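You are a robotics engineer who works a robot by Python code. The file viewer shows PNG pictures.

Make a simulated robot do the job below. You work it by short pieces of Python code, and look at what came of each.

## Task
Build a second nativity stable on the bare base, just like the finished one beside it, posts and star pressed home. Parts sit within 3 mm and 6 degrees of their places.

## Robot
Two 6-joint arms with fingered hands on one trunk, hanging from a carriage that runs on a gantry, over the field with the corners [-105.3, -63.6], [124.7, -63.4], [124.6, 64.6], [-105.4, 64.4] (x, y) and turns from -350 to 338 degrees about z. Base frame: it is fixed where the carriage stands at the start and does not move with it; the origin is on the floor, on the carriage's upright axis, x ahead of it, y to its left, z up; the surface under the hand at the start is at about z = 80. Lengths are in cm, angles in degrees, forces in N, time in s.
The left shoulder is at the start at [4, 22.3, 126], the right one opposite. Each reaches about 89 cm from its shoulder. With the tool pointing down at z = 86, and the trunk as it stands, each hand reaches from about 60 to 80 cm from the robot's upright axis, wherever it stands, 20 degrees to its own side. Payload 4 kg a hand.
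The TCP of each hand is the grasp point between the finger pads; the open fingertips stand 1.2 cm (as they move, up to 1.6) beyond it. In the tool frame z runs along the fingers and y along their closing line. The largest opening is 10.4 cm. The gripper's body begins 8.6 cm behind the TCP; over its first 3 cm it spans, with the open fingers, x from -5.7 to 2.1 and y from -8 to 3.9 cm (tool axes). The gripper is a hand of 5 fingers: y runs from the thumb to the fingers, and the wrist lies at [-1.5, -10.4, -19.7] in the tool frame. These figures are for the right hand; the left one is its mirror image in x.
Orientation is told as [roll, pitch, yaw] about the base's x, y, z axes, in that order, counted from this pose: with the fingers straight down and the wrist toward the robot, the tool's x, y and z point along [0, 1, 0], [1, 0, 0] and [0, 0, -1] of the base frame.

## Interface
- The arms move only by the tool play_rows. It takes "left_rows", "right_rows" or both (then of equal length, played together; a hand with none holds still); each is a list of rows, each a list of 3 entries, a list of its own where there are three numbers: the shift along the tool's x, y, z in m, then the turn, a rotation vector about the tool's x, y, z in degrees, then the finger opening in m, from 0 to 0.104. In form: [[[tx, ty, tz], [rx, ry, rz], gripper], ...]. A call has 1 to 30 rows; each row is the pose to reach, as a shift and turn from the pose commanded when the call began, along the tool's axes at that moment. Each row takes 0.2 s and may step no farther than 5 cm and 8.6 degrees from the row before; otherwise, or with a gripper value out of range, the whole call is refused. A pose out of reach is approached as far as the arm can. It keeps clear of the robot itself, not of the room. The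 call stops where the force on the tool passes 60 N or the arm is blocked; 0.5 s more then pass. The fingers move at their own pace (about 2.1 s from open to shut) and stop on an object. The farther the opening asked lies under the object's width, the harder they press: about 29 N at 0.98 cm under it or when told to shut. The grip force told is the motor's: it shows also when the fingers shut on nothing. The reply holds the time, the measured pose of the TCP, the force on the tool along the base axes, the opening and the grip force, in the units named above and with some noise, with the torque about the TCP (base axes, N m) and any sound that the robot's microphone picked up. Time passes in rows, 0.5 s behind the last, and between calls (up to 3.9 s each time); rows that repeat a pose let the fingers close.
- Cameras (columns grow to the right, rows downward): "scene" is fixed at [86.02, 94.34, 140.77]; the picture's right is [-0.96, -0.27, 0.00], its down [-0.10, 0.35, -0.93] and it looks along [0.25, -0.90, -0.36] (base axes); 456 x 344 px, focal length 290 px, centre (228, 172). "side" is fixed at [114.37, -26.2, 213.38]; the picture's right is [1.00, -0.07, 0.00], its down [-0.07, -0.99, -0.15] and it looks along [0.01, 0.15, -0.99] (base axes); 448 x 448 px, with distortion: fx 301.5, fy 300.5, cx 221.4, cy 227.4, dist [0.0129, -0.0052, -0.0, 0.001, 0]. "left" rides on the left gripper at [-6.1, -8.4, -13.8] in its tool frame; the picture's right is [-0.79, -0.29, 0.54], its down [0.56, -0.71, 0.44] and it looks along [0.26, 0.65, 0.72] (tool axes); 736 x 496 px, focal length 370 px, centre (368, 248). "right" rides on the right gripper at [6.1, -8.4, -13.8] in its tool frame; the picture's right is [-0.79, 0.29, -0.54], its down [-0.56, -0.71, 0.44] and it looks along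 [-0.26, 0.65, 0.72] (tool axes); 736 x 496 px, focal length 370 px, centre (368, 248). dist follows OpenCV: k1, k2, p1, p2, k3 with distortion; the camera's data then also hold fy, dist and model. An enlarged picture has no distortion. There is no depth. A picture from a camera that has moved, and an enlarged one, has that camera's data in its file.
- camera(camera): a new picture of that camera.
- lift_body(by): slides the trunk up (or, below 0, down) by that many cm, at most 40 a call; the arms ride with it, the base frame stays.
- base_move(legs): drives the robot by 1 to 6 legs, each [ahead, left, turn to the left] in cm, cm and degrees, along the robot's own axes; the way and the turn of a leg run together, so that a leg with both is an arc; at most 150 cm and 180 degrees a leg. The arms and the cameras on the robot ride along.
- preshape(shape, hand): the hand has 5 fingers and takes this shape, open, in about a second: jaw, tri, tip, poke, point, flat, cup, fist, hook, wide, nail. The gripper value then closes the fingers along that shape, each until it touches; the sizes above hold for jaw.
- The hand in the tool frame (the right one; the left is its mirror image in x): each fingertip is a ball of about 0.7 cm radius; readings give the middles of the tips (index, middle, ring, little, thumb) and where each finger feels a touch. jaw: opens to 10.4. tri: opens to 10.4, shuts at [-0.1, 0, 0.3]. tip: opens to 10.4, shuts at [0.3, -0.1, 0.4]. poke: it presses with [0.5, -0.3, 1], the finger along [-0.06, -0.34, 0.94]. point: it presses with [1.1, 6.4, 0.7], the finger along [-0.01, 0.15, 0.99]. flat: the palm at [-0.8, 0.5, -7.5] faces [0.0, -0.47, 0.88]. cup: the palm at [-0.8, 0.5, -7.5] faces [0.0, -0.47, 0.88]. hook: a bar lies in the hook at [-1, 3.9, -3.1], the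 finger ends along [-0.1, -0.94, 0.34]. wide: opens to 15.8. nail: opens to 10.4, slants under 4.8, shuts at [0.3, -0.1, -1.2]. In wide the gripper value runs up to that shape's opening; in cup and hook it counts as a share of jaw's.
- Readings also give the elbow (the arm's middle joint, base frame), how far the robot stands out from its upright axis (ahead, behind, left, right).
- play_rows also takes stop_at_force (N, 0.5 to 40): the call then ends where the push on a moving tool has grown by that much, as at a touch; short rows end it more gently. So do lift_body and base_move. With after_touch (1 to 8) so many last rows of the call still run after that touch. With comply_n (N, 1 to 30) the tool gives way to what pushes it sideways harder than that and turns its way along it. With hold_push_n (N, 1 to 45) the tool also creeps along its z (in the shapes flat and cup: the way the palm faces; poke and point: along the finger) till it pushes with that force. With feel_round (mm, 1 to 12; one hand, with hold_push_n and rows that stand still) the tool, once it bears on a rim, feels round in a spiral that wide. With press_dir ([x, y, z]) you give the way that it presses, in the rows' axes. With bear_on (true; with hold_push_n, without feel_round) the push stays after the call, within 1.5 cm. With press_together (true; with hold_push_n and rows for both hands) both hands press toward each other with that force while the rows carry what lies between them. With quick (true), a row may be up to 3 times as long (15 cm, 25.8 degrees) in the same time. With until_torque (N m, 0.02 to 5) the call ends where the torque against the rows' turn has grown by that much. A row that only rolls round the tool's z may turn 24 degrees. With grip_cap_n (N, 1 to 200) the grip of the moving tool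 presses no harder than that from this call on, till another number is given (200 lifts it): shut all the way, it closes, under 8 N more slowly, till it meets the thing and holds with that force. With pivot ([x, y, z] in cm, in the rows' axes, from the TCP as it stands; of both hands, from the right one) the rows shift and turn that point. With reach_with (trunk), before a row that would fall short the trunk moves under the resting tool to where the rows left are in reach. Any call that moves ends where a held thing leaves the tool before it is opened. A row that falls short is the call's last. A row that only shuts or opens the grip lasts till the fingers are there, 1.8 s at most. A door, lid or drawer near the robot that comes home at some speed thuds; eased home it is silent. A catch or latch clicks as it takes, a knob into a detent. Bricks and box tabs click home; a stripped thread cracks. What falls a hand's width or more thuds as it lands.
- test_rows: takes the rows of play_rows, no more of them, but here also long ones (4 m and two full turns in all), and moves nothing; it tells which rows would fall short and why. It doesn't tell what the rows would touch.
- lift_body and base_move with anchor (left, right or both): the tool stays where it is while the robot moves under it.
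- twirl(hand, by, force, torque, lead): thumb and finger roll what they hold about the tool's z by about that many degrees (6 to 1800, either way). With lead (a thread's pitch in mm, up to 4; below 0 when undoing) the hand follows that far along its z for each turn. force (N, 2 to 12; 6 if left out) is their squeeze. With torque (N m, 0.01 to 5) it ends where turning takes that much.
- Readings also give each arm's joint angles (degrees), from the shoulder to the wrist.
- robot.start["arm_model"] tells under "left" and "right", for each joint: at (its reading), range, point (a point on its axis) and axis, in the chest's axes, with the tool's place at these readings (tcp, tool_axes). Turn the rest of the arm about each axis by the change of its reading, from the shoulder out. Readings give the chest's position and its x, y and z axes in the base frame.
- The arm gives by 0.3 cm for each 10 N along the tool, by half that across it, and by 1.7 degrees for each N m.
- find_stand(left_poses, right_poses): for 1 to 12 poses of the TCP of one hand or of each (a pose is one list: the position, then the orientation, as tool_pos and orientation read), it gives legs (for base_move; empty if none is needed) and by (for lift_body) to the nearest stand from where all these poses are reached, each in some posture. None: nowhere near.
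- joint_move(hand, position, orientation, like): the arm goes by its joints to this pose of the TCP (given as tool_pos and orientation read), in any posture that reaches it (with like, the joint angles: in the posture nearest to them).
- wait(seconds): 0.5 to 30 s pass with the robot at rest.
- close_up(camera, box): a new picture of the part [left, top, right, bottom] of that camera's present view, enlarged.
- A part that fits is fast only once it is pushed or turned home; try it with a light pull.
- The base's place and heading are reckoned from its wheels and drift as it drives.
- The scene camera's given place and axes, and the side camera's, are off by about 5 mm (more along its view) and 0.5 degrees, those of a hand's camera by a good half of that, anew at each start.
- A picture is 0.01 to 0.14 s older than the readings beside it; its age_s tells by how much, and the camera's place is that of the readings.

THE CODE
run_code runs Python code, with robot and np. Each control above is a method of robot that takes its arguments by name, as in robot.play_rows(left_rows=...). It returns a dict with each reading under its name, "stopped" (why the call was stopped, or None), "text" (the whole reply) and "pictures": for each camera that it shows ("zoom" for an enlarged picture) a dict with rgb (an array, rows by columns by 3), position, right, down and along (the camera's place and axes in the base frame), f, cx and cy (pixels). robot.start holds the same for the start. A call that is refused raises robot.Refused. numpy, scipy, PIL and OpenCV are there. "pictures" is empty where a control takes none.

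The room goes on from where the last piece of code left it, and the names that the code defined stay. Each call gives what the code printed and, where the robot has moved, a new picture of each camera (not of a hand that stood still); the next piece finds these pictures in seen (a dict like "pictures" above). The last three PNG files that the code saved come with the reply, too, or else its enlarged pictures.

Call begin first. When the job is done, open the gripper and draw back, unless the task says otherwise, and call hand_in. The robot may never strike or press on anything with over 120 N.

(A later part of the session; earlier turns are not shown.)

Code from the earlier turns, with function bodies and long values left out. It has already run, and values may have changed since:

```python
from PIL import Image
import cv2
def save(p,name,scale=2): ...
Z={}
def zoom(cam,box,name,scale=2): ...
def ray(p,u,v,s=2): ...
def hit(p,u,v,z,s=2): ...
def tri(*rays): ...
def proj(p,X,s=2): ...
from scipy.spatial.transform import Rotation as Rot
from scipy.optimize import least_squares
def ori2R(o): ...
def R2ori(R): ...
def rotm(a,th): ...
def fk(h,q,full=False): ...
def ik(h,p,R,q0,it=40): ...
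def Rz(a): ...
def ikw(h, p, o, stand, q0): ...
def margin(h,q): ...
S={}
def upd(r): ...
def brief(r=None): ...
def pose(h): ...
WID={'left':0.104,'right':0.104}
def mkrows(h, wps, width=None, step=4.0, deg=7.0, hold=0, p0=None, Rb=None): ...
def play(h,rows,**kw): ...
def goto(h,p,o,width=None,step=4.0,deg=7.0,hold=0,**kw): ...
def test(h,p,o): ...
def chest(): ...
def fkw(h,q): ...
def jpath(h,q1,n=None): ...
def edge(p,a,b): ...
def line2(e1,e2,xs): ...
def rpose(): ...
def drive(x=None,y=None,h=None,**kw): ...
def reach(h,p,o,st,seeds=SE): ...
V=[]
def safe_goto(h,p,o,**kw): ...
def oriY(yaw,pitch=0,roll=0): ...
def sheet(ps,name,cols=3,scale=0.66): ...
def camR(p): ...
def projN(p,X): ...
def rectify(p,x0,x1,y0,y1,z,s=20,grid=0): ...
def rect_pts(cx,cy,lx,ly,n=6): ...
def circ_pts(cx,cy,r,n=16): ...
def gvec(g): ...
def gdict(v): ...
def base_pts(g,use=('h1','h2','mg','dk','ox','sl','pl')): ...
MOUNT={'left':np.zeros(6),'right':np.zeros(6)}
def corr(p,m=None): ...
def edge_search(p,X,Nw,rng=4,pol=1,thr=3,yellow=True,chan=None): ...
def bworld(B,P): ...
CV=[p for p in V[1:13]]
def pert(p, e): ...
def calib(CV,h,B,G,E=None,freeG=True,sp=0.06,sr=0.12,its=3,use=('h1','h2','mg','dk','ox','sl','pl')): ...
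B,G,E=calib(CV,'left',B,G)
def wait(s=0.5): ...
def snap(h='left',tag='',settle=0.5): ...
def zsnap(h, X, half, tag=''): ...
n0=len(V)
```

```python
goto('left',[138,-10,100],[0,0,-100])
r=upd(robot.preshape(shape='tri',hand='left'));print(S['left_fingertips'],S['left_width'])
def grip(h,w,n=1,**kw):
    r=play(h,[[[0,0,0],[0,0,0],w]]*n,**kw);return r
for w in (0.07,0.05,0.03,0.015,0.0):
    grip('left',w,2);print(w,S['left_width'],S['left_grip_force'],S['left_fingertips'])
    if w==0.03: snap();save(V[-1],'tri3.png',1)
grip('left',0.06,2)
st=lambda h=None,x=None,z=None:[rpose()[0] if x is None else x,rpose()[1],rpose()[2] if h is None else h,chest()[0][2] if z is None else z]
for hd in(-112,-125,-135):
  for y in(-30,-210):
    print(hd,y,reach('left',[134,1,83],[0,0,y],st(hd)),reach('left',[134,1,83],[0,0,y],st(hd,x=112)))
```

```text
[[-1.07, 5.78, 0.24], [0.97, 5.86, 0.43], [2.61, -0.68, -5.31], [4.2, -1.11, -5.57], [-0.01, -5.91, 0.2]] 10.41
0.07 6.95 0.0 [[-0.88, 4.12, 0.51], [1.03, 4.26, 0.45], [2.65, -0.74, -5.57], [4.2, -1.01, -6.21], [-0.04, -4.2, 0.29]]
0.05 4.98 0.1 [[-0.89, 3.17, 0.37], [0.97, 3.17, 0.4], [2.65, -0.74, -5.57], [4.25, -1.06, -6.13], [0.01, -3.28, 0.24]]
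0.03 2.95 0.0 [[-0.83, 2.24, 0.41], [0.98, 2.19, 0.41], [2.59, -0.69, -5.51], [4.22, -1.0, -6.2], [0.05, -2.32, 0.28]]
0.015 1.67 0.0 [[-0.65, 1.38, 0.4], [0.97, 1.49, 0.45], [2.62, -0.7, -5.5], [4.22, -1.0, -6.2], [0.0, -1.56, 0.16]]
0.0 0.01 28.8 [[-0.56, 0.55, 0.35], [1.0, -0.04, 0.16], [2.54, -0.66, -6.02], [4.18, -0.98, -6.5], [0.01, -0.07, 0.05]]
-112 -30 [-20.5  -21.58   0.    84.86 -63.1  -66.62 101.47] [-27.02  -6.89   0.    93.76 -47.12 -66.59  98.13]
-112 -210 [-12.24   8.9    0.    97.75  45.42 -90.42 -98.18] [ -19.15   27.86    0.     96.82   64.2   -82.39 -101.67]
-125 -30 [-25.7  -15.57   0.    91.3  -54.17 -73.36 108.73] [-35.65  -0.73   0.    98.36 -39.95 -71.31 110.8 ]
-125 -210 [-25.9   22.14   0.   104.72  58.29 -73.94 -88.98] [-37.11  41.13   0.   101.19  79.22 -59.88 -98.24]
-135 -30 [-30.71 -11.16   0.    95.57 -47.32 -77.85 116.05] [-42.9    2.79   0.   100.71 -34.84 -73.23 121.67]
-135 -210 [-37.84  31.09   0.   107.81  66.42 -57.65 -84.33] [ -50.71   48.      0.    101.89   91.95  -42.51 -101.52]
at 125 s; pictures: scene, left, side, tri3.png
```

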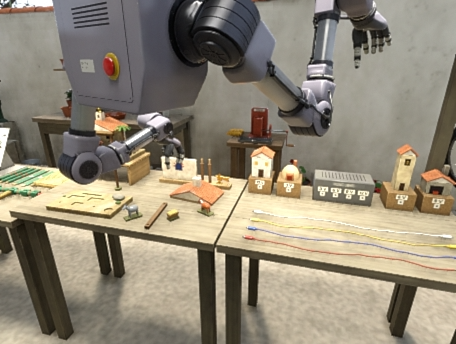

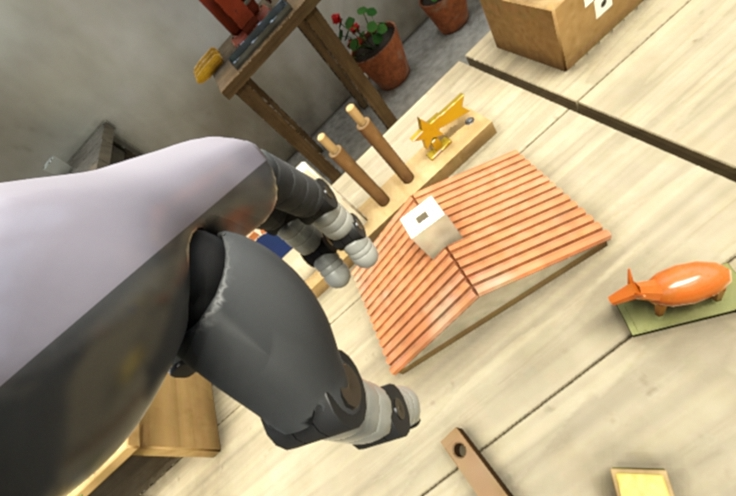

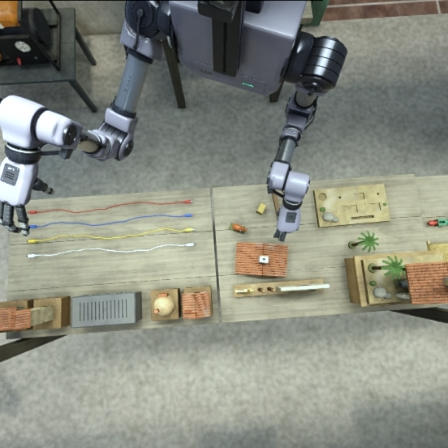

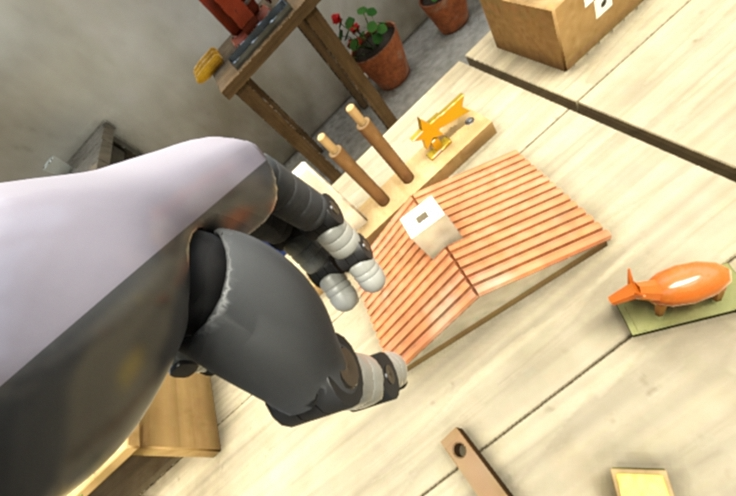

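```python
drive(h=-124)
n0=len(V)
for p,o in [([137,2,94],[0,0,-110]),([135,1,92],[0,0,-70]),([134,1,90],[0,0,-32])]:
    if safe_goto('left',p,o): snap();print(len(V)-1,S['left_tool_pos'],S['left_orientation'],S['left_joint angles'],S['chest position'])
sheet(V[n0:],'sheet.png',cols=2,scale=1)
zsnap('left',[134,1,82],110,'mg')
```

```text
drive -> [ 123.48   34.54 -123.96] None
20 [136.76, 2.0, 94.12] [0.0, 0.3, -109.9] [-50.9, -0.7, 0.0, 129.4, -12.3, -43.3, 19.7] [123.47, 34.54, 145.77]
SKIP [135, 1, 92] [0, 0, -70] left hand would fall short: row 1, 2 (row 1: the arm would meet the robot's body; short by 0.2 cm and 3.0 degrees; another posture of the arm reaches the last pose; with reach_with the robot looks for
SKIP [134, 1, 90] [0, 0, -32] left hand would fall short: row 2, 3, 4 (row 2: the arm would meet the robot's body; short by 1.4 cm and 22.0 degrees; another posture of the arm reaches the last pose; with reach_with the robot looks
at 129 s; pictures: scene, right, left, side, sheet.png, mg.png
```

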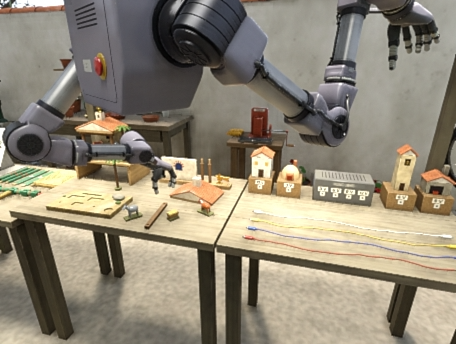

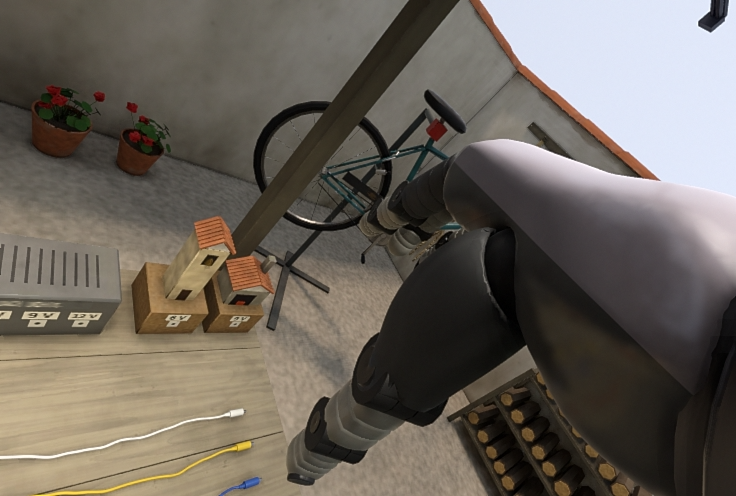

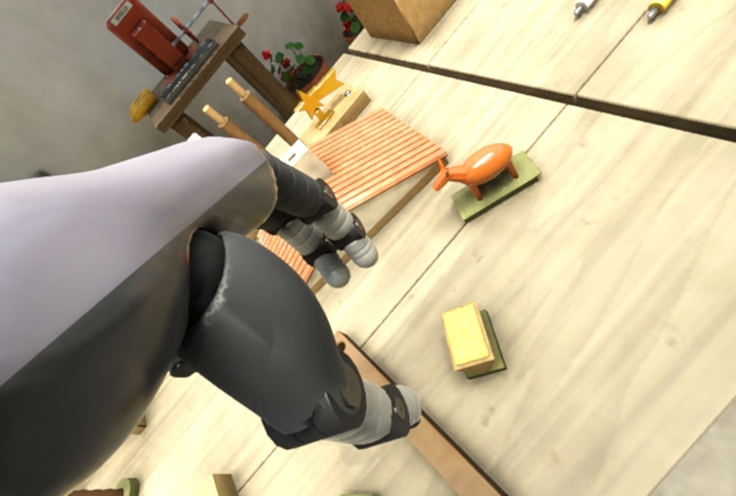

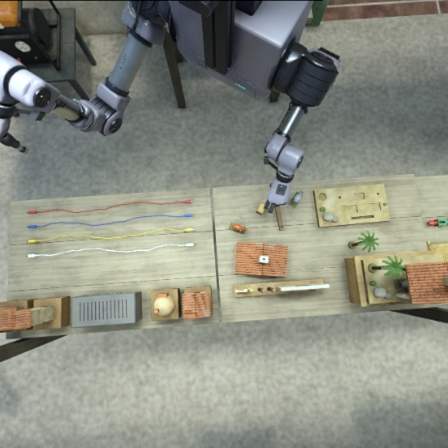

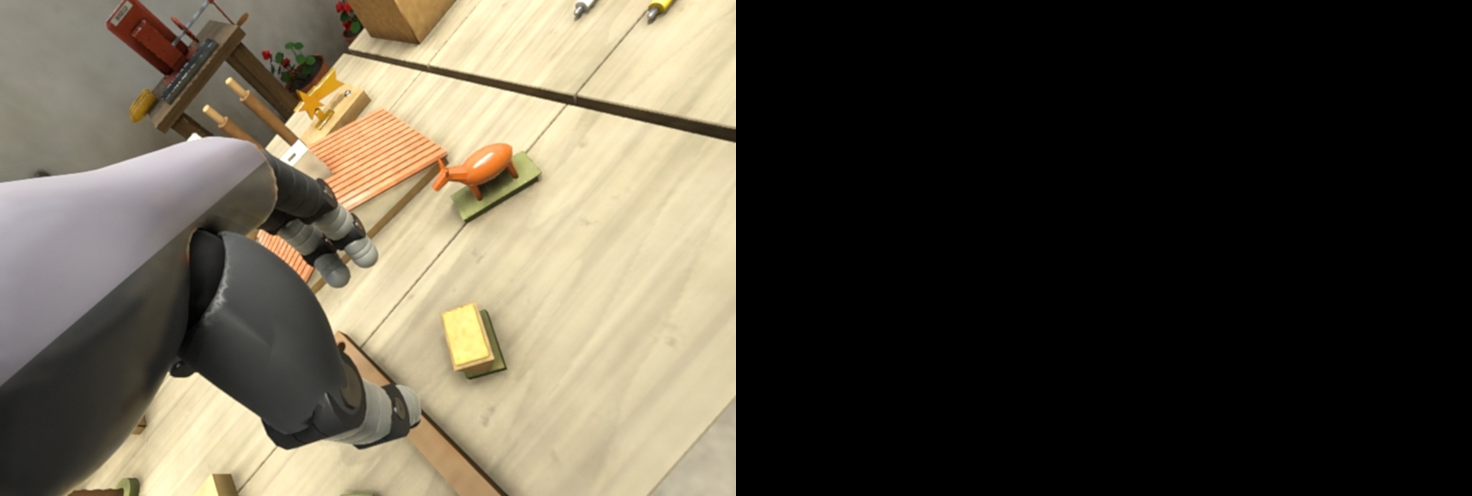

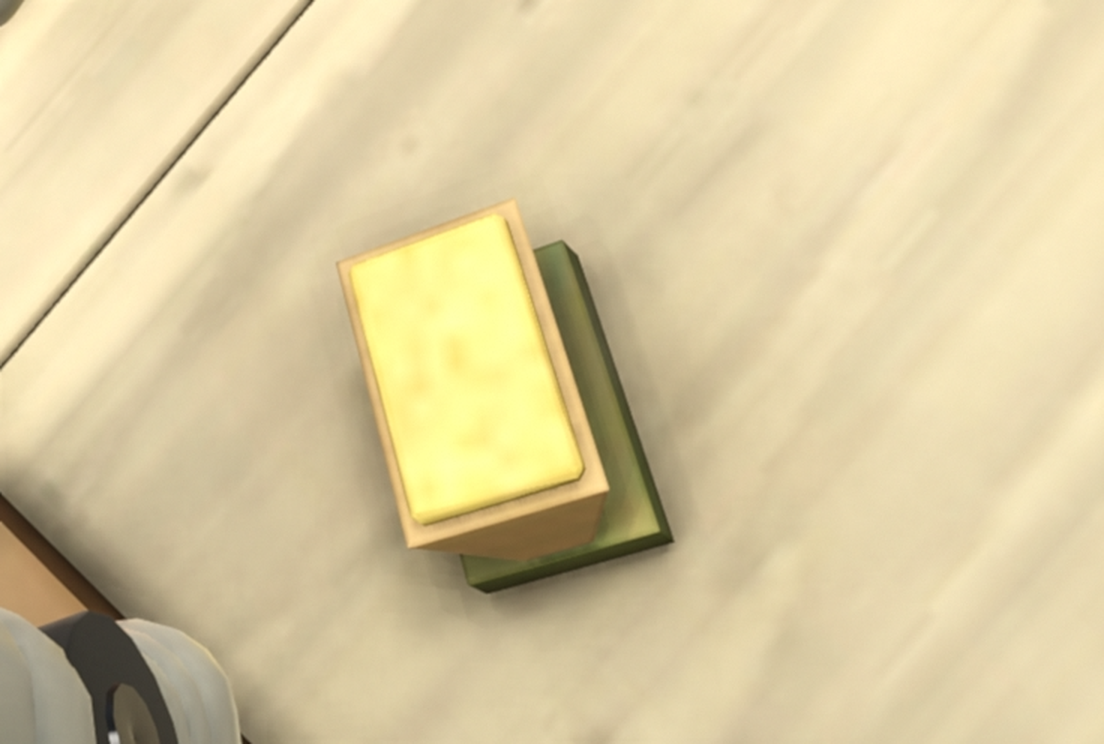

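```python
def H(p,u,v,z,s=1.5): return hit(corr(p),u,v,z,s)
def RY(p,u,v,s=1.5): return ray(corr(p),u,v,s)
zmg1=Z['mg']
for p,o in [([135,0,92],[0,0,-160]),([134,1,90],[0,0,-208])]:
    if safe_goto('left',p,o): snap();print(len(V)-1,S['left_tool_pos'],S['left_orientation'],S['left_joint angles'],S['chest position'])
zmg2=zsnap('left',[134,1,82],110,'mg2')
```

```text
21 [135.38, -0.09, 91.94] [0.4, -0.2, -160.0] [-45.9, 27.5, 0.0, 127.1, 35.6, -44.0, -27.9] [123.47, 34.54, 145.77]
22 [133.97, 1.02, 90.05] [0.2, -0.2, 151.7] [-30.6, 29.4, 0.0, 119.4, 61.1, -74.7, -76.7] [123.47, 34.54, 145.77]
at 134 s; pictures: scene, left, side, mg2.png
```

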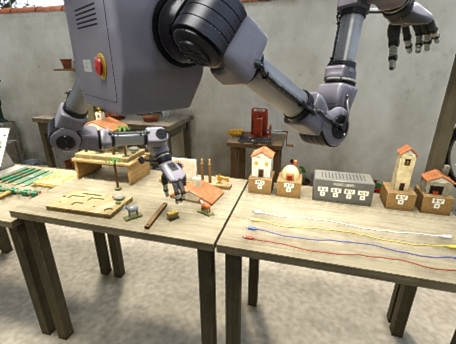

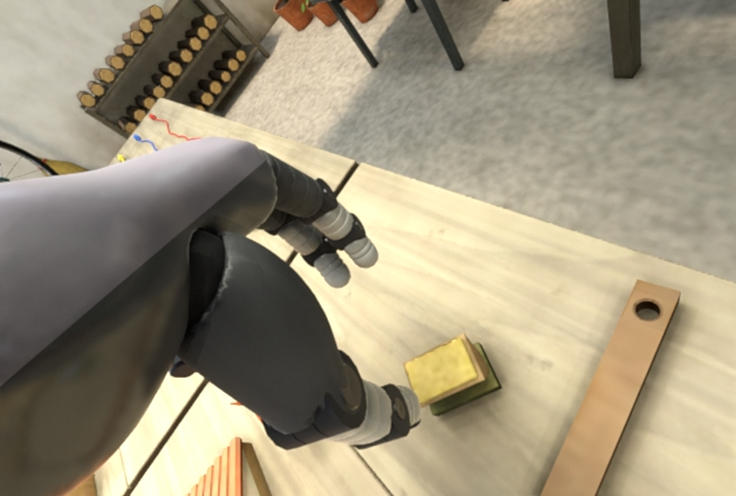

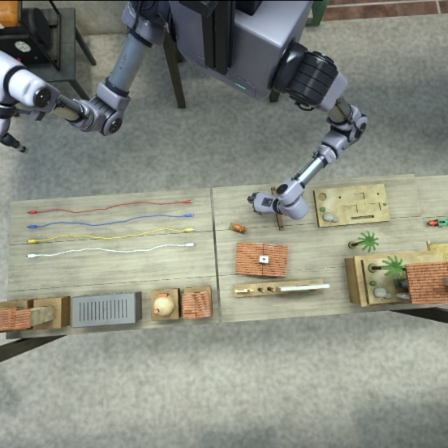

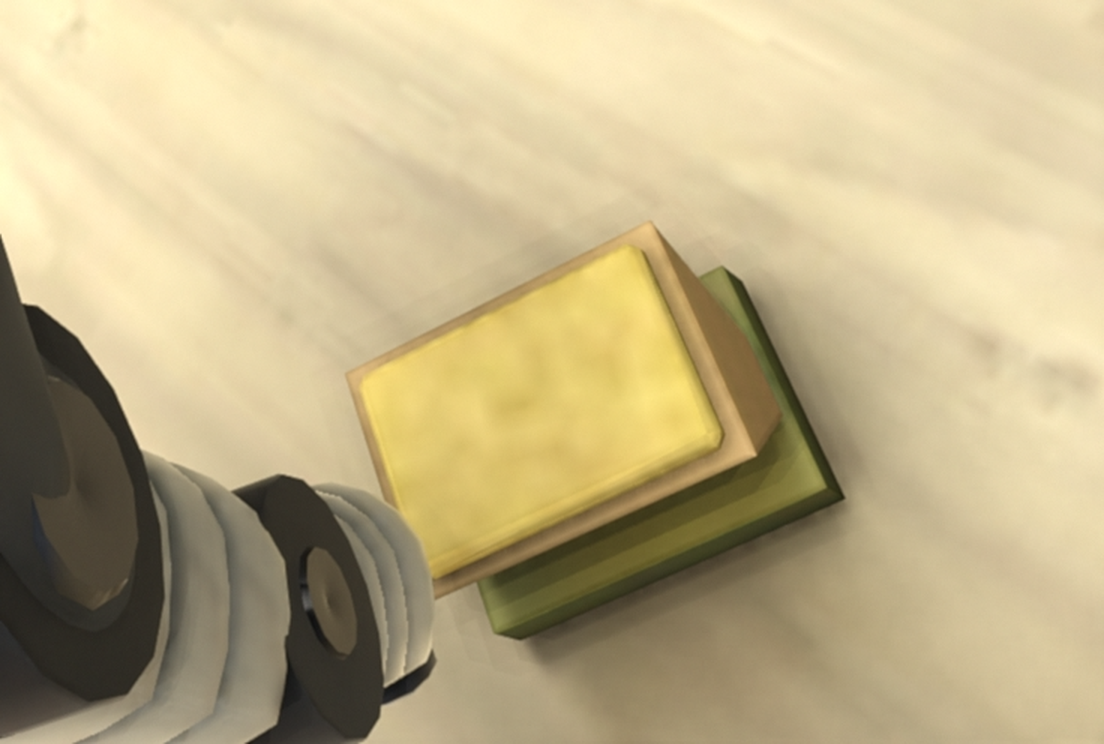

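```python
pts={}
for k,a,b in [('A',(337,263),(437,597)),('B',(514,200),(346,375)),('C',(609,490),(652,221)),('D',(409,547),(756,456)),('Cb',(672,541),(741,281)),('Db',(487,592),(845,498)),('Ct',(660,533),(721,266)),('Dt',(470,585),(828,487))]:
    x,e=tri(RY(zmg1,*a),RY(zmg2,*b));pts[k]=x;print(k,x,e)
c=np.mean([pts[k] for k in 'ABCD'],0);d=(pts['C']+pts['D']-pts['A']-pts['B'])/2
print(c,np.linalg.norm(d),np.degrees(np.arctan2(d[1],d[0])),np.linalg.norm(pts['C']-pts['D']),np.linalg.norm(pts['Ct']-pts['Dt']))
zt=(pts['Ct'][2]+pts['Dt'][2])/2
print(H(zmg2,496,632,zt),H(zmg2,828,487,zt),H(zmg2,721,266,zt))
```

```text
A [134.9   -1.73  83.59] [0.15, 0.15]
B [132.52  -0.42  83.54] [0.02, 0.02]
C [134.69   3.13  83.53] [0.03, 0.03]
D [137.03   1.67  83.54] [0.03, 0.03]
Cb [134.74   3.2   80.66] [0.03, 0.03]
Db [137.07   1.76  80.61] [0.04, 0.04]
Ct [134.73   3.22  81.35] [0.0, 0.0]
Dt [137.08   1.77  81.33] [0.03, 0.03]
[134.78   0.66  83.55] 4.083959929603092 58.284698390774096 2.7582200071203493 2.7621817492734193
[134.83  -1.9   81.34] [137.11   1.8   81.34] [134.73   3.22  81.34]
at 134 s; pictures: none, as the robot has not moved
```

```python
def rel(h,d=(0,0,0),rv=(0,0,0),n=None,width=None,hold=0,step=1.0,**kw):
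    # relative move in world axes (cm, degrees) from the commanded pose
    p0,Rb=pose(h);d=np.array(d,float);rv=np.array(rv,float)
    if n is None: n=max(1,int(np.ceil(max(np.linalg.norm(d)/step,np.linalg.norm(rv)/5))))
    w=WID[h] if width is None else width
    rows=[[(Rb.T@d*i/n/100).tolist(),(Rb.T@rv*i/n).tolist(),float(w)] for i in range(1,n+1)]
    return play(h,rows+[rows[-1]]*hold,**kw)
def hb(h='left'): print(S[h+'_tool_pos'],S[h+'_orientation'],'F',S[h+'_wrist_force'],'T',S[h+'_torque'],'w',S[h+'_width'],'g',S[h+'_grip_force'])
goto('left',[134.78,0.66,86],[0,0,148.3],width=0.055);hb()
goto('left',[134.78,0.66,83],[0,0,148.3],step=1);hb()
r=rel('left',[0,0,-2],n=12,stop_at_force=2.5);print(r['text'])
r=rel('left',[0,0,1.2]);hb()
snap();zsnap('left',[134.78,0.66,82.5],110,'mg3');
```

```text
[134.83, 0.84, 85.75] [-0.1, -0.1, 148.4] F [0.5, 0.7, -0.4] T [0.05, 0.01, 0.01] w 5.45 g 0.1
[134.84, 0.52, 83.02] [-0.2, -0.1, 148.5] F [-0.3, 0.5, 0.4] T [-0.01, -0.02, 0.0] w 5.5 g 0.1
time: 138.6
left_tool_pos: [134.83, 0.81, 81.21]
left_orientation: [-0.1, -0.1, 148.5]
left_wrist_force: [0.8, -0.1, -0.3]
left_torque: [0.01, 0.03, -0.03]
left_width: 5.47
left_grip_force: 0.0
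left_shape: tri
left_fingertips: [[-0.89, 3.54, 0.42], [0.98, 3.55, 0.44], [2.62, -0.74, -5.5], [4.2, -1.03, -6.09], [0.03, -3.66, 0.3]]
left_touch: [-, [1.06, 3.35, 1.17], -, -, -]
left_joint angles: [-23.0, 21.0, 0.0, 99.2, 58.3, -75.3, -94.0]
left_elbow: [155.58, 19.93, 115.26]
right_tool_pos: [63.19, 3.79, 141.22]
right_orientation: [-2.9, -20.4, -125.9]
right_wrist_force: [0.2, 0.1, 0.2]
right_torque: [0.02, 0.01, 0.02]
right_width: 10.37
right_grip_force: 0.1
right_shape: jaw
right_fingertips: [[1.09, 5.78, 0.3], [-0.92, 5.91, 0.39], [-3.04, 5.93, -0.01], [-5.48, 5.52, -1.84], [0.05, -5.9, 0.16]]
right_joint angles: [50.2, 10.1, 0.0, 115.4, 6.3, -108.2, 2.6]
right_elbow: [81.9, 23.61, 126.39]
left joints allow a turn about the tool's z of: [80.0, -140.0]
trunk travel left (down, up): [-63.1, 16.9]
robot x, y, heading: [123.58, 34.75, -124.0]
stands out: [65.9, 12.1, 44.0, 39.2]
chest position: [123.47, 34.55, 145.77]
chest axes: [[-0.559, -0.8292, 0.0], [0.8292, -0.559, 0.0], [0.0, 0.0, 1.0]]
stops so far: 7
[134.86, 0.74, 82.4] [-0.1, 0.0, 148.5] F [0.4, 0.2, -0.3] T [0.02, 0.03, 0.03] w 5.47 g 0.0
at 140 s; pictures: scene, left, side, mg3.png
```

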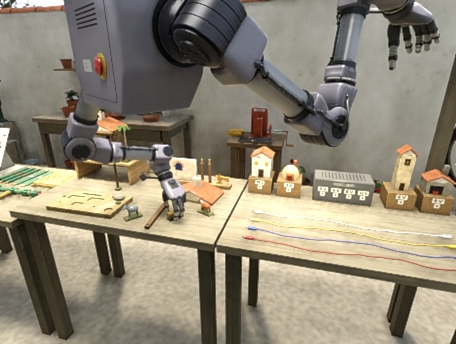

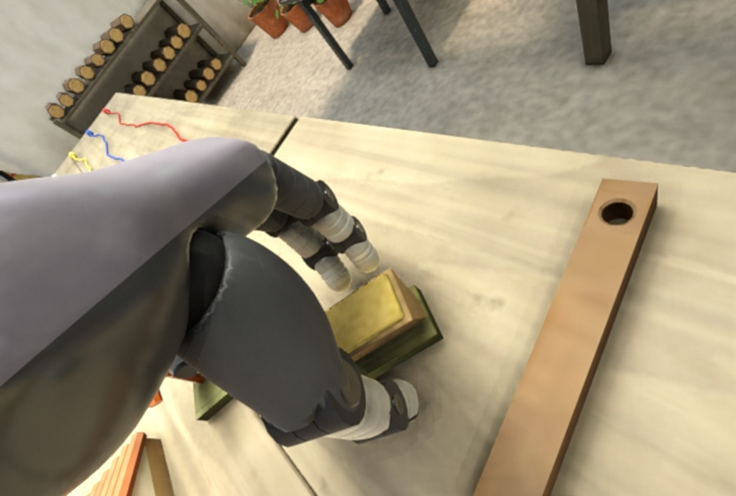

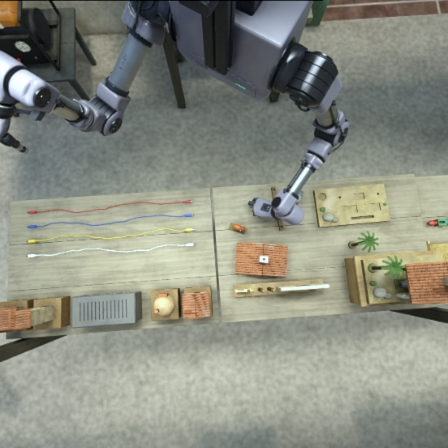

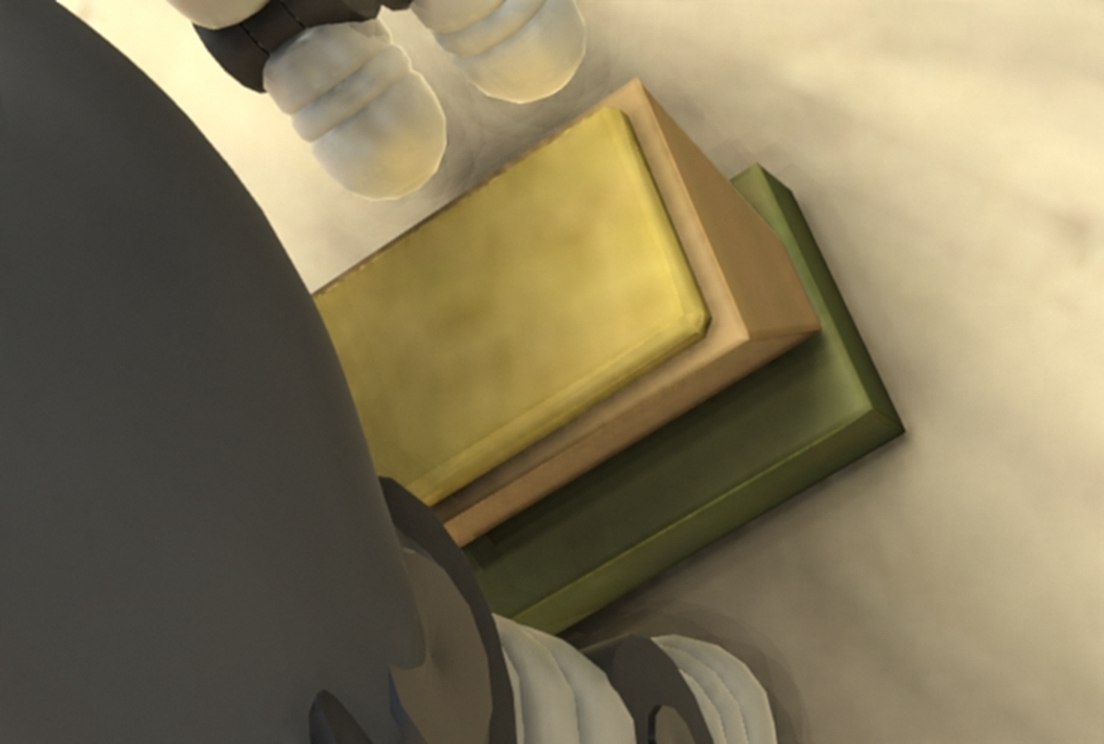

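```python
zmg3=Z['mg3'];ZT=80.05
ob={'C':[(609,490),(652,221),(638,78)],'D':[(409,547),(756,456),(749,338)],'Cb':[(672,541),(741,281),(792,191)],'Db':[(487,592),(845,498),(905,430)],'Ct':[(660,533),(721,266),(757,164)],'Dt':[(470,585),(828,487),(873,409)]}
for k,o in ob.items():
    rs=[RY(z,*uv) for z,uv in zip((zmg1,zmg2,zmg3),o)]
    print(k,*tri(*rs),tri(rs[0],rs[2])[0],tri(rs[1],rs[2])[0])
for z in (zmg1,zmg2,zmg3):
    i=[id(a) for a in (zmg1,zmg2,zmg3)].index(id(z))
    print(H(z,*ob['Cb'][i],ZT),H(z,*ob['Db'][i],ZT), z['position'], z['tool'][1].T@(z['position']-z['tool'][0]))
```

```text
C [134.71   3.18  83.61] [0.06, 0.05, 0.08] [134.7    3.21  83.64] [134.85   3.19  83.81]
D [137.04   1.74  83.63] [0.06, 0.05, 0.09] [137.03   1.76  83.66] [137.17   1.76  83.84]
Cb [134.76   3.26  80.73] [0.07, 0.04, 0.09] [134.75   3.28  80.76] [134.87   3.27  80.89]
Db [137.08   1.82  80.72] [0.07, 0.05, 0.09] [137.07   1.85  80.76] [137.25   1.85  81.05]
Ct [134.75   3.26  81.43] [0.03, 0.05, 0.07] [134.74   3.29  81.47] [134.87   3.26  81.64]
Dt [137.09   1.83  81.42] [0.06, 0.05, 0.07] [137.08   1.85  81.46] [137.24   1.85  81.72]
[134.74   2.99  80.05] [137.11   1.52  80.05] [133.94  11.86 107.98] [ -6.01  -8.38 -13.82]
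[134.5    3.24  80.05] [136.92   1.77  80.05] [144.27   2.37 103.7 ] [ -6.02  -8.38 -13.7 ]
[134.34   3.42  80.05] [136.75   1.92  80.05] [145.05   1.41  96.2 ] [ -6.    -8.33 -13.87]
at 140 s; pictures: none, as the robot has not moved
```

```python
def draw(p,items,name,s=1.5,m=None):
    im=Image.fromarray(np.asarray(p['rgb']).astype(np.uint8));im=np.array(im.resize((int(im.width*s),int(im.height*s)),Image.LANCZOS))
    for it in items:
        q=corr(p,it.get('m',m));col=it.get('c',(255,0,0))
        uv=projN(q,np.array(it['X']))*s-0.5
        if 'r' in it:
            for X,u in zip(np.array(it['X']),uv): cv2.circle(im,(int(u[0]*16),int(u[1]*16)),int(16*it['r']*q['f']*s/((X-q['position'])@q['along'])),col,1,cv2.LINE_AA,4)
        else: cv2.polylines(im,[np.round(uv*16).astype(np.int32)],it.get('closed',True),col,1,cv2.LINE_AA,4)
    if name: Image.fromarray(im).save(name)
    return im
z=zsnap('left',pose('left')[0],150,'')
pt,Rt=pose('left');tips=np.array(S['left_fingertips'])[[0,1,4]]@Rt.T+pt
dz=camR(z).T@np.array([0,0,-0.65])
m2=MOUNT['left']+np.r_[dz,0,0,0];print(m2)
draw(z,[dict(X=tips,r=0.7,m=np.zeros(6),c=(0,0,255)),dict(X=tips,r=0.7,c=(255,0,0)),dict(X=tips,r=0.7,m=m2,c=(0,200,0))],'tips.png',s=2);
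```

```text
[ 0.37  0.16  0.6  -0.22 -0.2  -0.33]
at 140 s; pictures: tips.png
```

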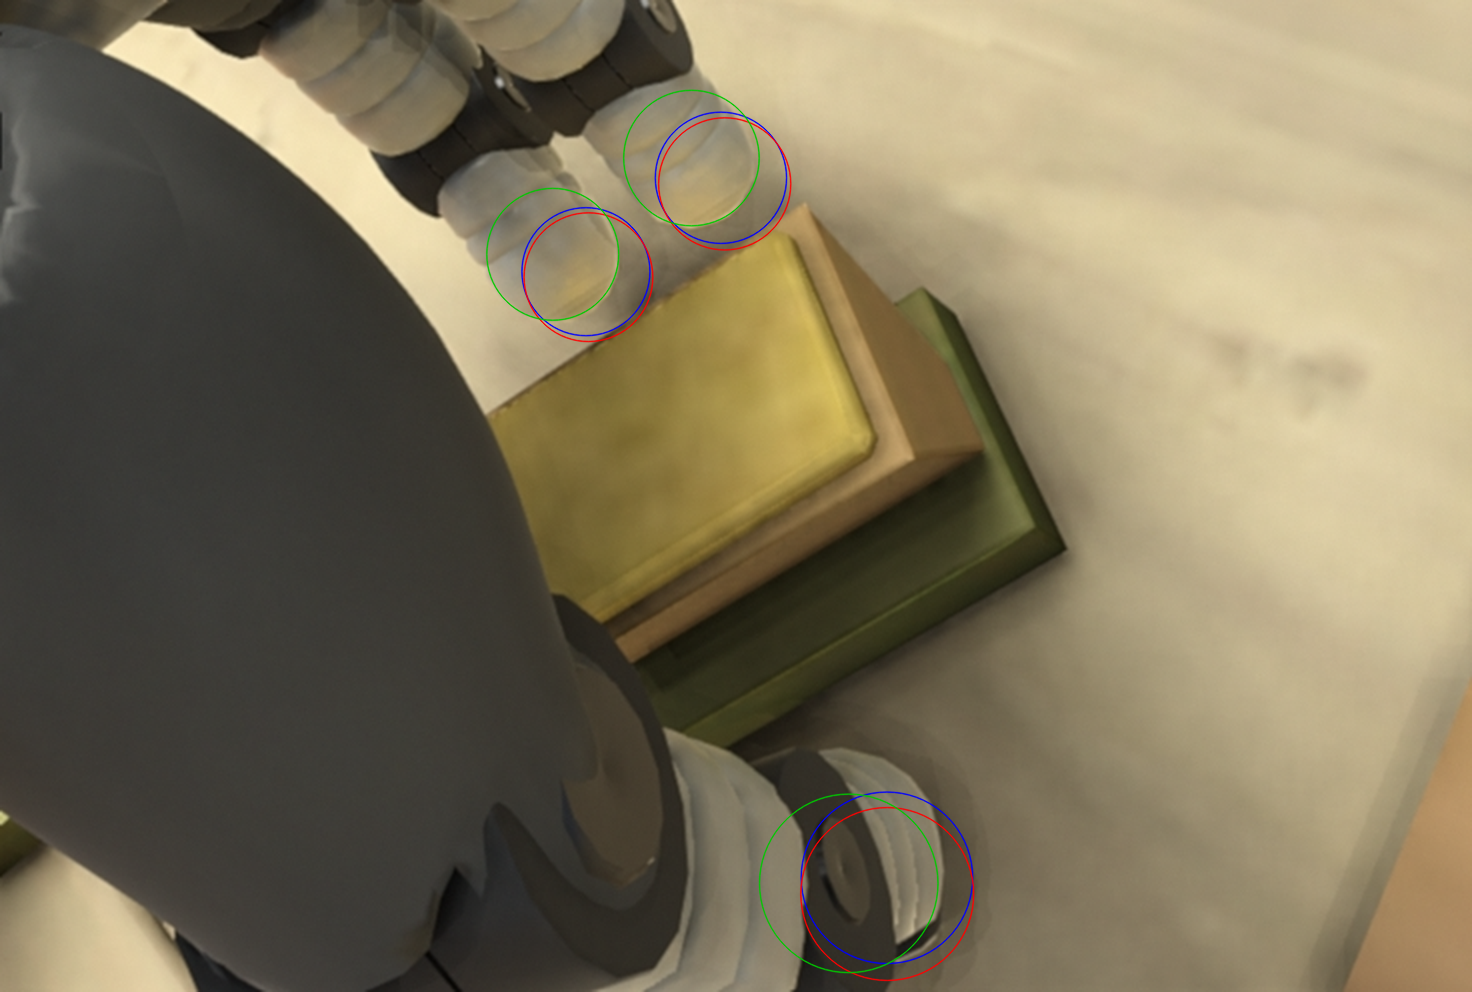

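```python
ztip=z;tipsX=tips.copy();tipsUV=projN(corr(ztip,m2),tipsX)
def calib2(CV,B,G,E):
    n=len(CV);h='left';keys=list(ob);X0=np.array([tri(*[RY(z,*uv) for z,uv in zip((zmg1,zmg2,zmg3),ob[k])])[0] for k in keys])
    E=np.r_[E,np.zeros((3,6))]
    for it in range(2):
        Pm,Nm=base_pts(G);obs=[]
        for p,e in zip(CV,E):
            q=pert(p,e);obs.append(edge_search(q,bworld(B,Pm),Nm@Rz(B[3]).T,rng=3))
        g0=gvec(G)
        def res(x):
            Pm,_=base_pts(gdict(x[10:31]));X=bworld(x[:4],Pm);o=[];Xm=x[31:49].reshape(6,3);Ee=x[49:].reshape(n+3,6);m=x[4:10]
            for p,e,(uv,nn,ok) in zip(CV,Ee,obs):
                r=np.sum((projN(corr(pert(p,e),m),X)-uv)*nn,1)[ok]/0.5
                o.append(np.sign(r)*np.sqrt(2*(np.sqrt(1+r*r)-1)))
            for i,z in enumerate((zmg1,zmg2,zmg3)):
                o.append(((projN(corr(pert(z,Ee[n+i]),m),Xm)*1.5-np.array([ob[k][i] for k in keys]))/2).ravel())
            o.append((Xm[2:4,2]-ZT)/0.1)
            o.append(((projN(corr(ztip,m),tipsX[:2])-tipsUV[:2])/5).ravel())
            return np.r_[np.concatenate(o),m[:3]/[.3,.3,.6],m[3:]/0.3,(Ee/np.r_[[.06]*3,[.12]*3]).ravel(),(x[10:31]-g0)]
        f=least_squares(res,np.r_[B,MOUNT[h],g0,X0.ravel(),E.ravel()],max_nfev=15);B=f.x[:4];MOUNT[h]=f.x[4:10];G=gdict(f.x[10:31]);X0=f.x[31:49].reshape(6,3);E=f.x[49:].reshape(n+3,6)
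        print(len(f.fun),np.median(np.abs(f.fun))*0.5,B,MOUNT[h])
    print('sd',np.sqrt(np.diag(np.linalg.inv(f.jac.T@f.jac)))[:10]);print(dict(zip(keys,X0)))
    return B,G,E
B,G,E2=calib2(CV,B,G,E);print(G);print(E2)
```

```text
1576 0.23425229517782736 [178.87   3.62  81.87   1.37] [ 0.27  0.11  0.38 -0.17 -0.16 -0.26]
1576 0.23312306967892604 [178.87   3.62  81.87   1.36] [ 0.26  0.11  0.38 -0.17 -0.15 -0.26]
sd [0.04 0.04 0.1  0.18 0.05 0.06 0.09 0.12 0.1  0.13]
{'C': array([134.69,   3.18,  83.02]), 'D': array([137.04,   1.71,  83.03]), 'Cb': array([134.74,   3.25,  80.09]), 'Db': array([137.08,   1.8 ,  80.07]), 'Ct': array([134.72,   3.26,  80.81]), 'Dt': array([137.09,   1.81,  80.79])}
{'hs': np.float64(8.630829281258595), 'hr': np.float64(0.47569299412258653), 'mg': array([-0.01, -0.39,  4.64,  3.03]), 'dk': array([-5.22, -5.8 ,  7.04,  3.41]), 'ox': array([ 5.19, -5.8 ,  7.04,  3.43]), 'sl': array([ -0.  , -10.03,  10.12,   1.06]), 'pl': array([-16.33,   1.01,   1.77])}
[[ 0.01  0.03 -0.08  0.08 -0.04  0.14]
 [ 0.03 -0.02  0.08 -0.11 -0.06  0.05]
 [-0.02  0.   -0.02 -0.01 -0.01 -0.06]
 [ 0.03  0.   -0.04  0.05 -0.03 -0.05]
 [-0.02 -0.02  0.01 -0.01  0.02 -0.13]
 [ 0.08 -0.03  0.08 -0.07 -0.1  -0.32]
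 [ 0.03  0.06  0.05  0.07  0.05 -0.01]
 [ 0.03  0.04  0.09 -0.   -0.09 -0.11]
 [ 0.   -0.12 -0.03 -0.21  0.07  0.46]
 [ 0.12  0.01 -0.03  0.05 -0.11  0.05]
 [-0.09 -0.02  0.04  0.04  0.1  -0.06]
 [-0.19  0.06 -0.16  0.07  0.09  0.05]
 [-0.    0.03 -0.01  0.03  0.01  0.02]
 [-0.03  0.05  0.01  0.02  0.   -0.01]
 [ 0.03 -0.08 -0.02 -0.01  0.01 -0.01]]
at 140 s; pictures: none, as the robot has not moved
```

```python
r=grip('left',0.0,8,grip_cap_n=5);hb();print(S.get('left_touch'),S['left_fingertips'])
za=snap();za=zsnap('left',pose('left')[0]+[0,0,-1],110,'g1')
rel('left',[0,0,3],step=0.8);hb();print(S.get('left_touch'))
snap();zb=zsnap('left',pose('left')[0]+[0,0,-1],110,'g2')
```

```text
[134.83, 0.69, 82.32] [-0.1, -0.1, 148.5] F [0.7, -0.7, 0.2] T [0.01, 0.0, 0.05] w 1.54 g 5.0
[[-0.68, 0.95, 0.11], [0.9, 0.5, 0.09], None, None, [0.12, -1.2, 0.02]] [[-0.68, 1.41, 0.27], [1.08, 0.98, 0.44], [2.7, -0.55, -6.43], [4.23, -0.84, -6.95], [0.0, -1.73, 0.3]]
[134.91, 0.63, 85.37] [-0.1, 0.0, 148.5] F [-0.5, 0.0, 0.2] T [-0.01, 0.04, -0.03] w 1.59 g 5.0
[[-0.83, 0.94, 0.14], [0.89, 0.54, 0.29], None, None, [0.06, -1.18, 0.07]]
at 145 s; pictures: scene, left, side, g1.png, g2.png
```

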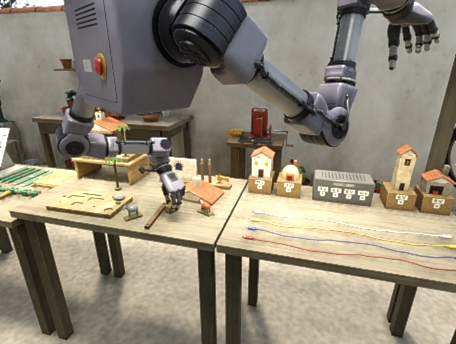

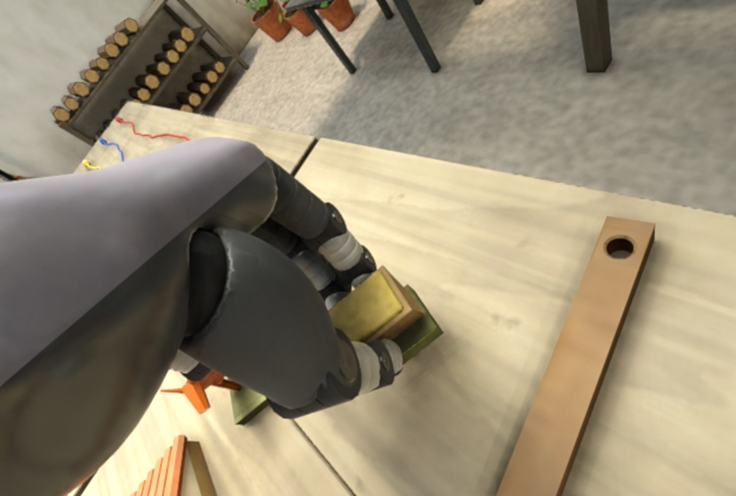

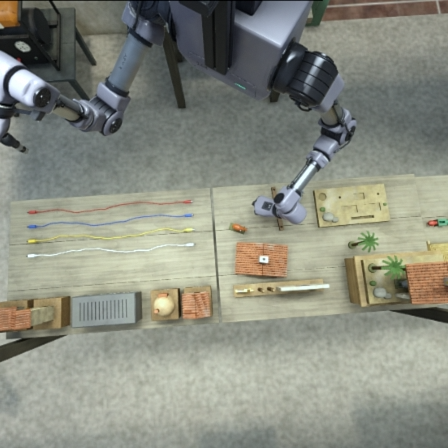

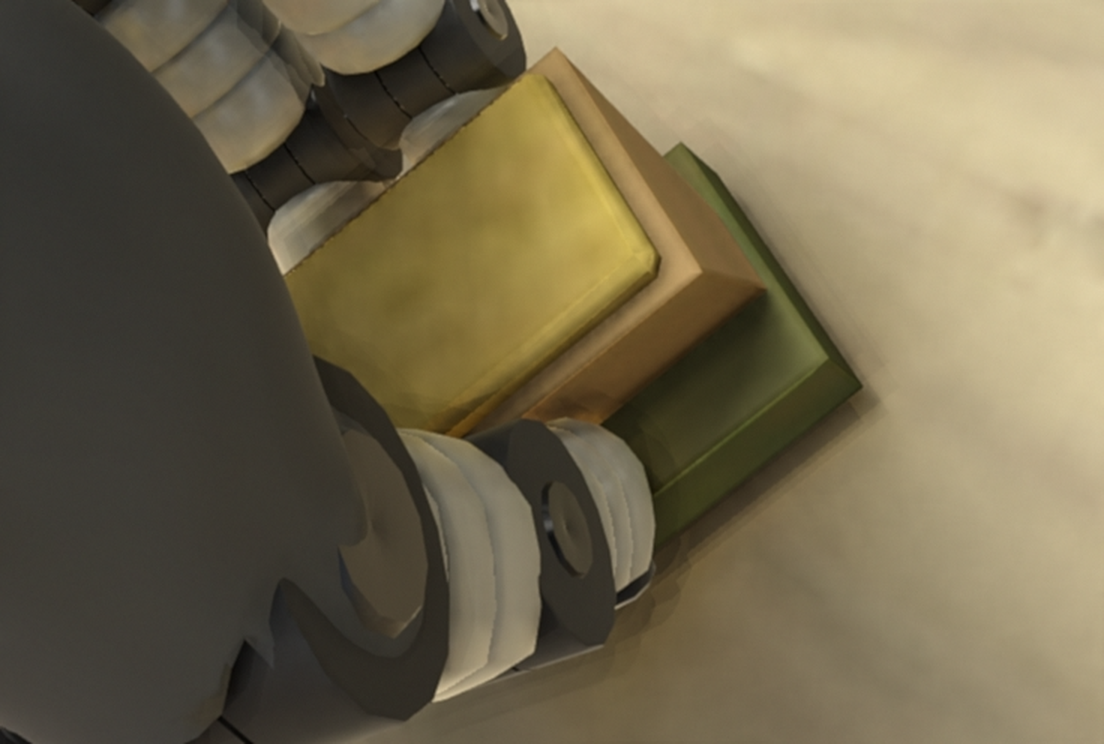

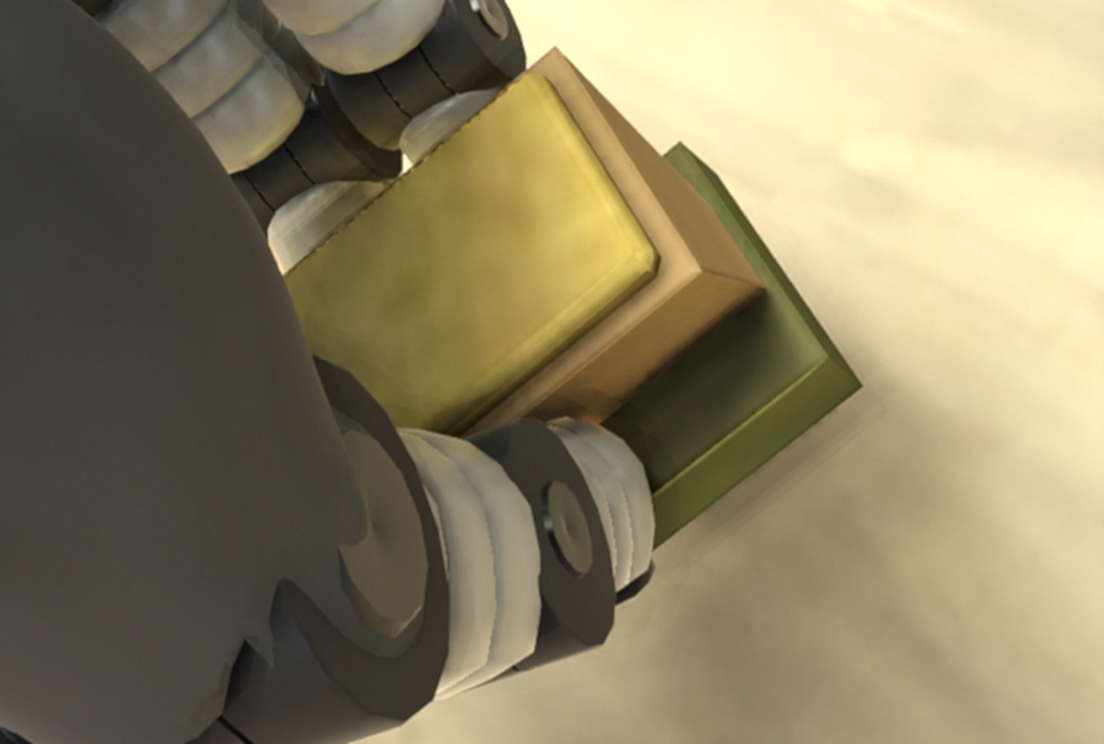

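```python
# nominal camera pose in the tool frame (mean over the views)
def cam_in_tool(h):
    vs=[p for p in V if p['hand']==h]
    t=np.mean([p['tool'][1].T@(p['position']-p['tool'][0]) for p in vs],0)
    R=Rot.from_matrix([p['tool'][1].T@camR(corr(p,np.zeros(6))) for p in vs]).mean().as_matrix()
    return t,R
CT={'left':cam_in_tool('left')};print(CT['left'][0])
def toolcam(p):
    # the same picture, with its camera given in the tool frame
    q=dict(p);t,R=CT[p['hand']];q['position']=t;q['right'],q['down'],q['along']=R.T;return q
def tool_of(p):
    t,R=CT[p['hand']];Rt=camR(corr(p,np.zeros(6)))@R.T;return p['position']-Rt@t,Rt
def pnp(views,t0,R0_,sp=0.5,sr=10,s=1.5,verbose=True):
    # views: list of (picture, points [(X,(u,v))], lines [(X1,X2,(u,v))])
    def res(x):
        R=Rot.from_rotvec(np.radians(x[3:])).as_matrix()@R0_;t=t0+x[:3];o=[]
        for p,pts,lines in views:
            q=corr(p);sc=p.get('s',s)
            for X,uv in pts: o+=list((projN(q,R@np.array(X)+t)*sc-uv)/2)
            for X1,X2,uv in lines:
                a=projN(q,R@np.array(X1)+t)*sc;b=projN(q,R@np.array(X2)+t)*sc;d=(b-a)/np.linalg.norm(b-a)
                o.append((d[0]*(uv[1]-a[1])-d[1]*(uv[0]-a[0]))/2)
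        return np.r_[o,x[:3]/sp,x[3:]/sr]
    f=least_squares(res,np.zeros(6));x=f.x
    if verbose: print('res px',np.round(f.fun[:-6]*2,1),'\n dx',x,'sd',np.sqrt(np.diag(np.linalg.inv(f.jac.T@f.jac))))
    return t0+x[:3],Rot.from_rotvec(np.radians(x[3:])).as_matrix()@R0_
pt,Rt=np.array([134.83,0.69,82.36]),ori2R([-0.1,-0.1,148.5])
t0=Rt.T@(np.array([134.77,0.69,80.07])-pt);Rm0=Rt.T@Rz(58.3)
a,b=2.165,1.385
t_in,R_in=pnp([(toolcam(zb),[((2.06,b,2.95),(555,47)),((2.06,-b,2.95),(702,270)),((a,b,.72),(679,142)),((a,-b,.72),(828,357)),((a,b,0),(714,171)),((a,-b,0),(862,386))],
   [((a,-b,0),(-a,-b,0),(655,548)),((a,-b,.72),(-a,-b,.72),(652,492)),((a,-b,2.95),(-a,-b,2.95),(467,435))])],t0,Rm0,sp=0.2)
print(t_in,R_in)
```

```text
[ -6.13  -8.38 -13.78]
res px [ 1.1 -4.8 -4.2 -4.4  3.   1.  -2.   0.7  1.5  3.1 -2.7  0.1 -4.3 -0.1 10.1] 
 dx [-0.16 -0.33 -0.4   3.25  1.82 -8.73] sd [0.02 0.04 0.06 0.26 0.31 0.25]
[-0.13 -0.28  1.89] [[-0.99  0.15 -0.03]
 [ 0.15  0.99  0.06]
 [ 0.04  0.06 -1.  ]]
at 145 s; pictures: none, as the robot has not moved
```

```python
def rw(x,y,z):
    x0,y0,h=rpose();return np.array([x0,y0,0])+Rz(h)@np.array([x,y,z])
def carry(h,z=100,x=42,y=32,yaw=-20,**kw):
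    return safe_goto('left',rw(x,y,z),[0,0,rpose()[2]+yaw],**kw)
def reg_base(ps,B,use=('h1','h2','mg','dk','ox','sl','pl'),rng=(7,4,2.5),show=None,fixz=True):
    B=B.copy();Pm,Nm=base_pts(G,use)
    for r_ in rng:
        obs=[edge_search(p,bworld(B,Pm),Nm@Rz(B[3]).T,rng=r_*p['f']/370) for p in ps]
        B0=B.copy()
        def res(x):
            X=bworld(x,Pm);return np.r_[np.concatenate([np.sum((projN(corr(p),X)-uv)*n,1)[ok]*370/p['f'] for p,(uv,n,ok) in zip(ps,obs)]),(x[2]-ZB)/(0.003 if fixz else 0.3),(x[3]-B0[3])/2]
        f=least_squares(res,B,loss='soft_l1',f_scale=0.4);B=f.x
    print('base',B,'n',len(f.fun),'med',round(float(np.median(np.abs(f.fun))),2))
    if show: draw(ps[-1],base_items(B),show,s=1.5)
    return B
def rectX(cx,cy,lx,ly,z=0): return np.array([[cx+sx*lx/2,cy+sy*ly/2,z] for sx,sy in((1,1),(-1,1),(-1,-1),(1,-1))])
def circX(cx,cy,r,z=0,n=32): a=np.arange(n)*2*np.pi/n;return np.c_[cx+r*np.cos(a),cy+r*np.sin(a),np.full(n,z)]
def base_items(B):
    return [dict(X=bworld(B,rectX(*G[k]))) for k in('mg','dk','ox','sl')]+[dict(X=bworld(B,circX(*c))) for c in(G['pl'],(G['hs'],0,G['hr']),(-G['hs'],0,G['hr']))]
ZB=B[2];Bcal=B.copy()
rel('left',[0,0,10],step=2)
carry('left',z=99)
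drive(h=-68)
safe_goto('left',[184,6,95],[0,0,-88]);p1=snap();hb()
B=reg_base([p1],B,show='reg.png')
```

```text
drive -> [123.47  34.54 -67.78] None
[184.16, 5.94, 95.3] [-0.2, 0.1, -87.8] F [-1.0, 0.1, -0.4] T [0.02, 0.0, 0.02] w 1.44 g 4.8
base [178.85   3.6   81.87   1.36] n 121 med 0.24
at 154 s; pictures: scene, right, left, side, reg.png
```

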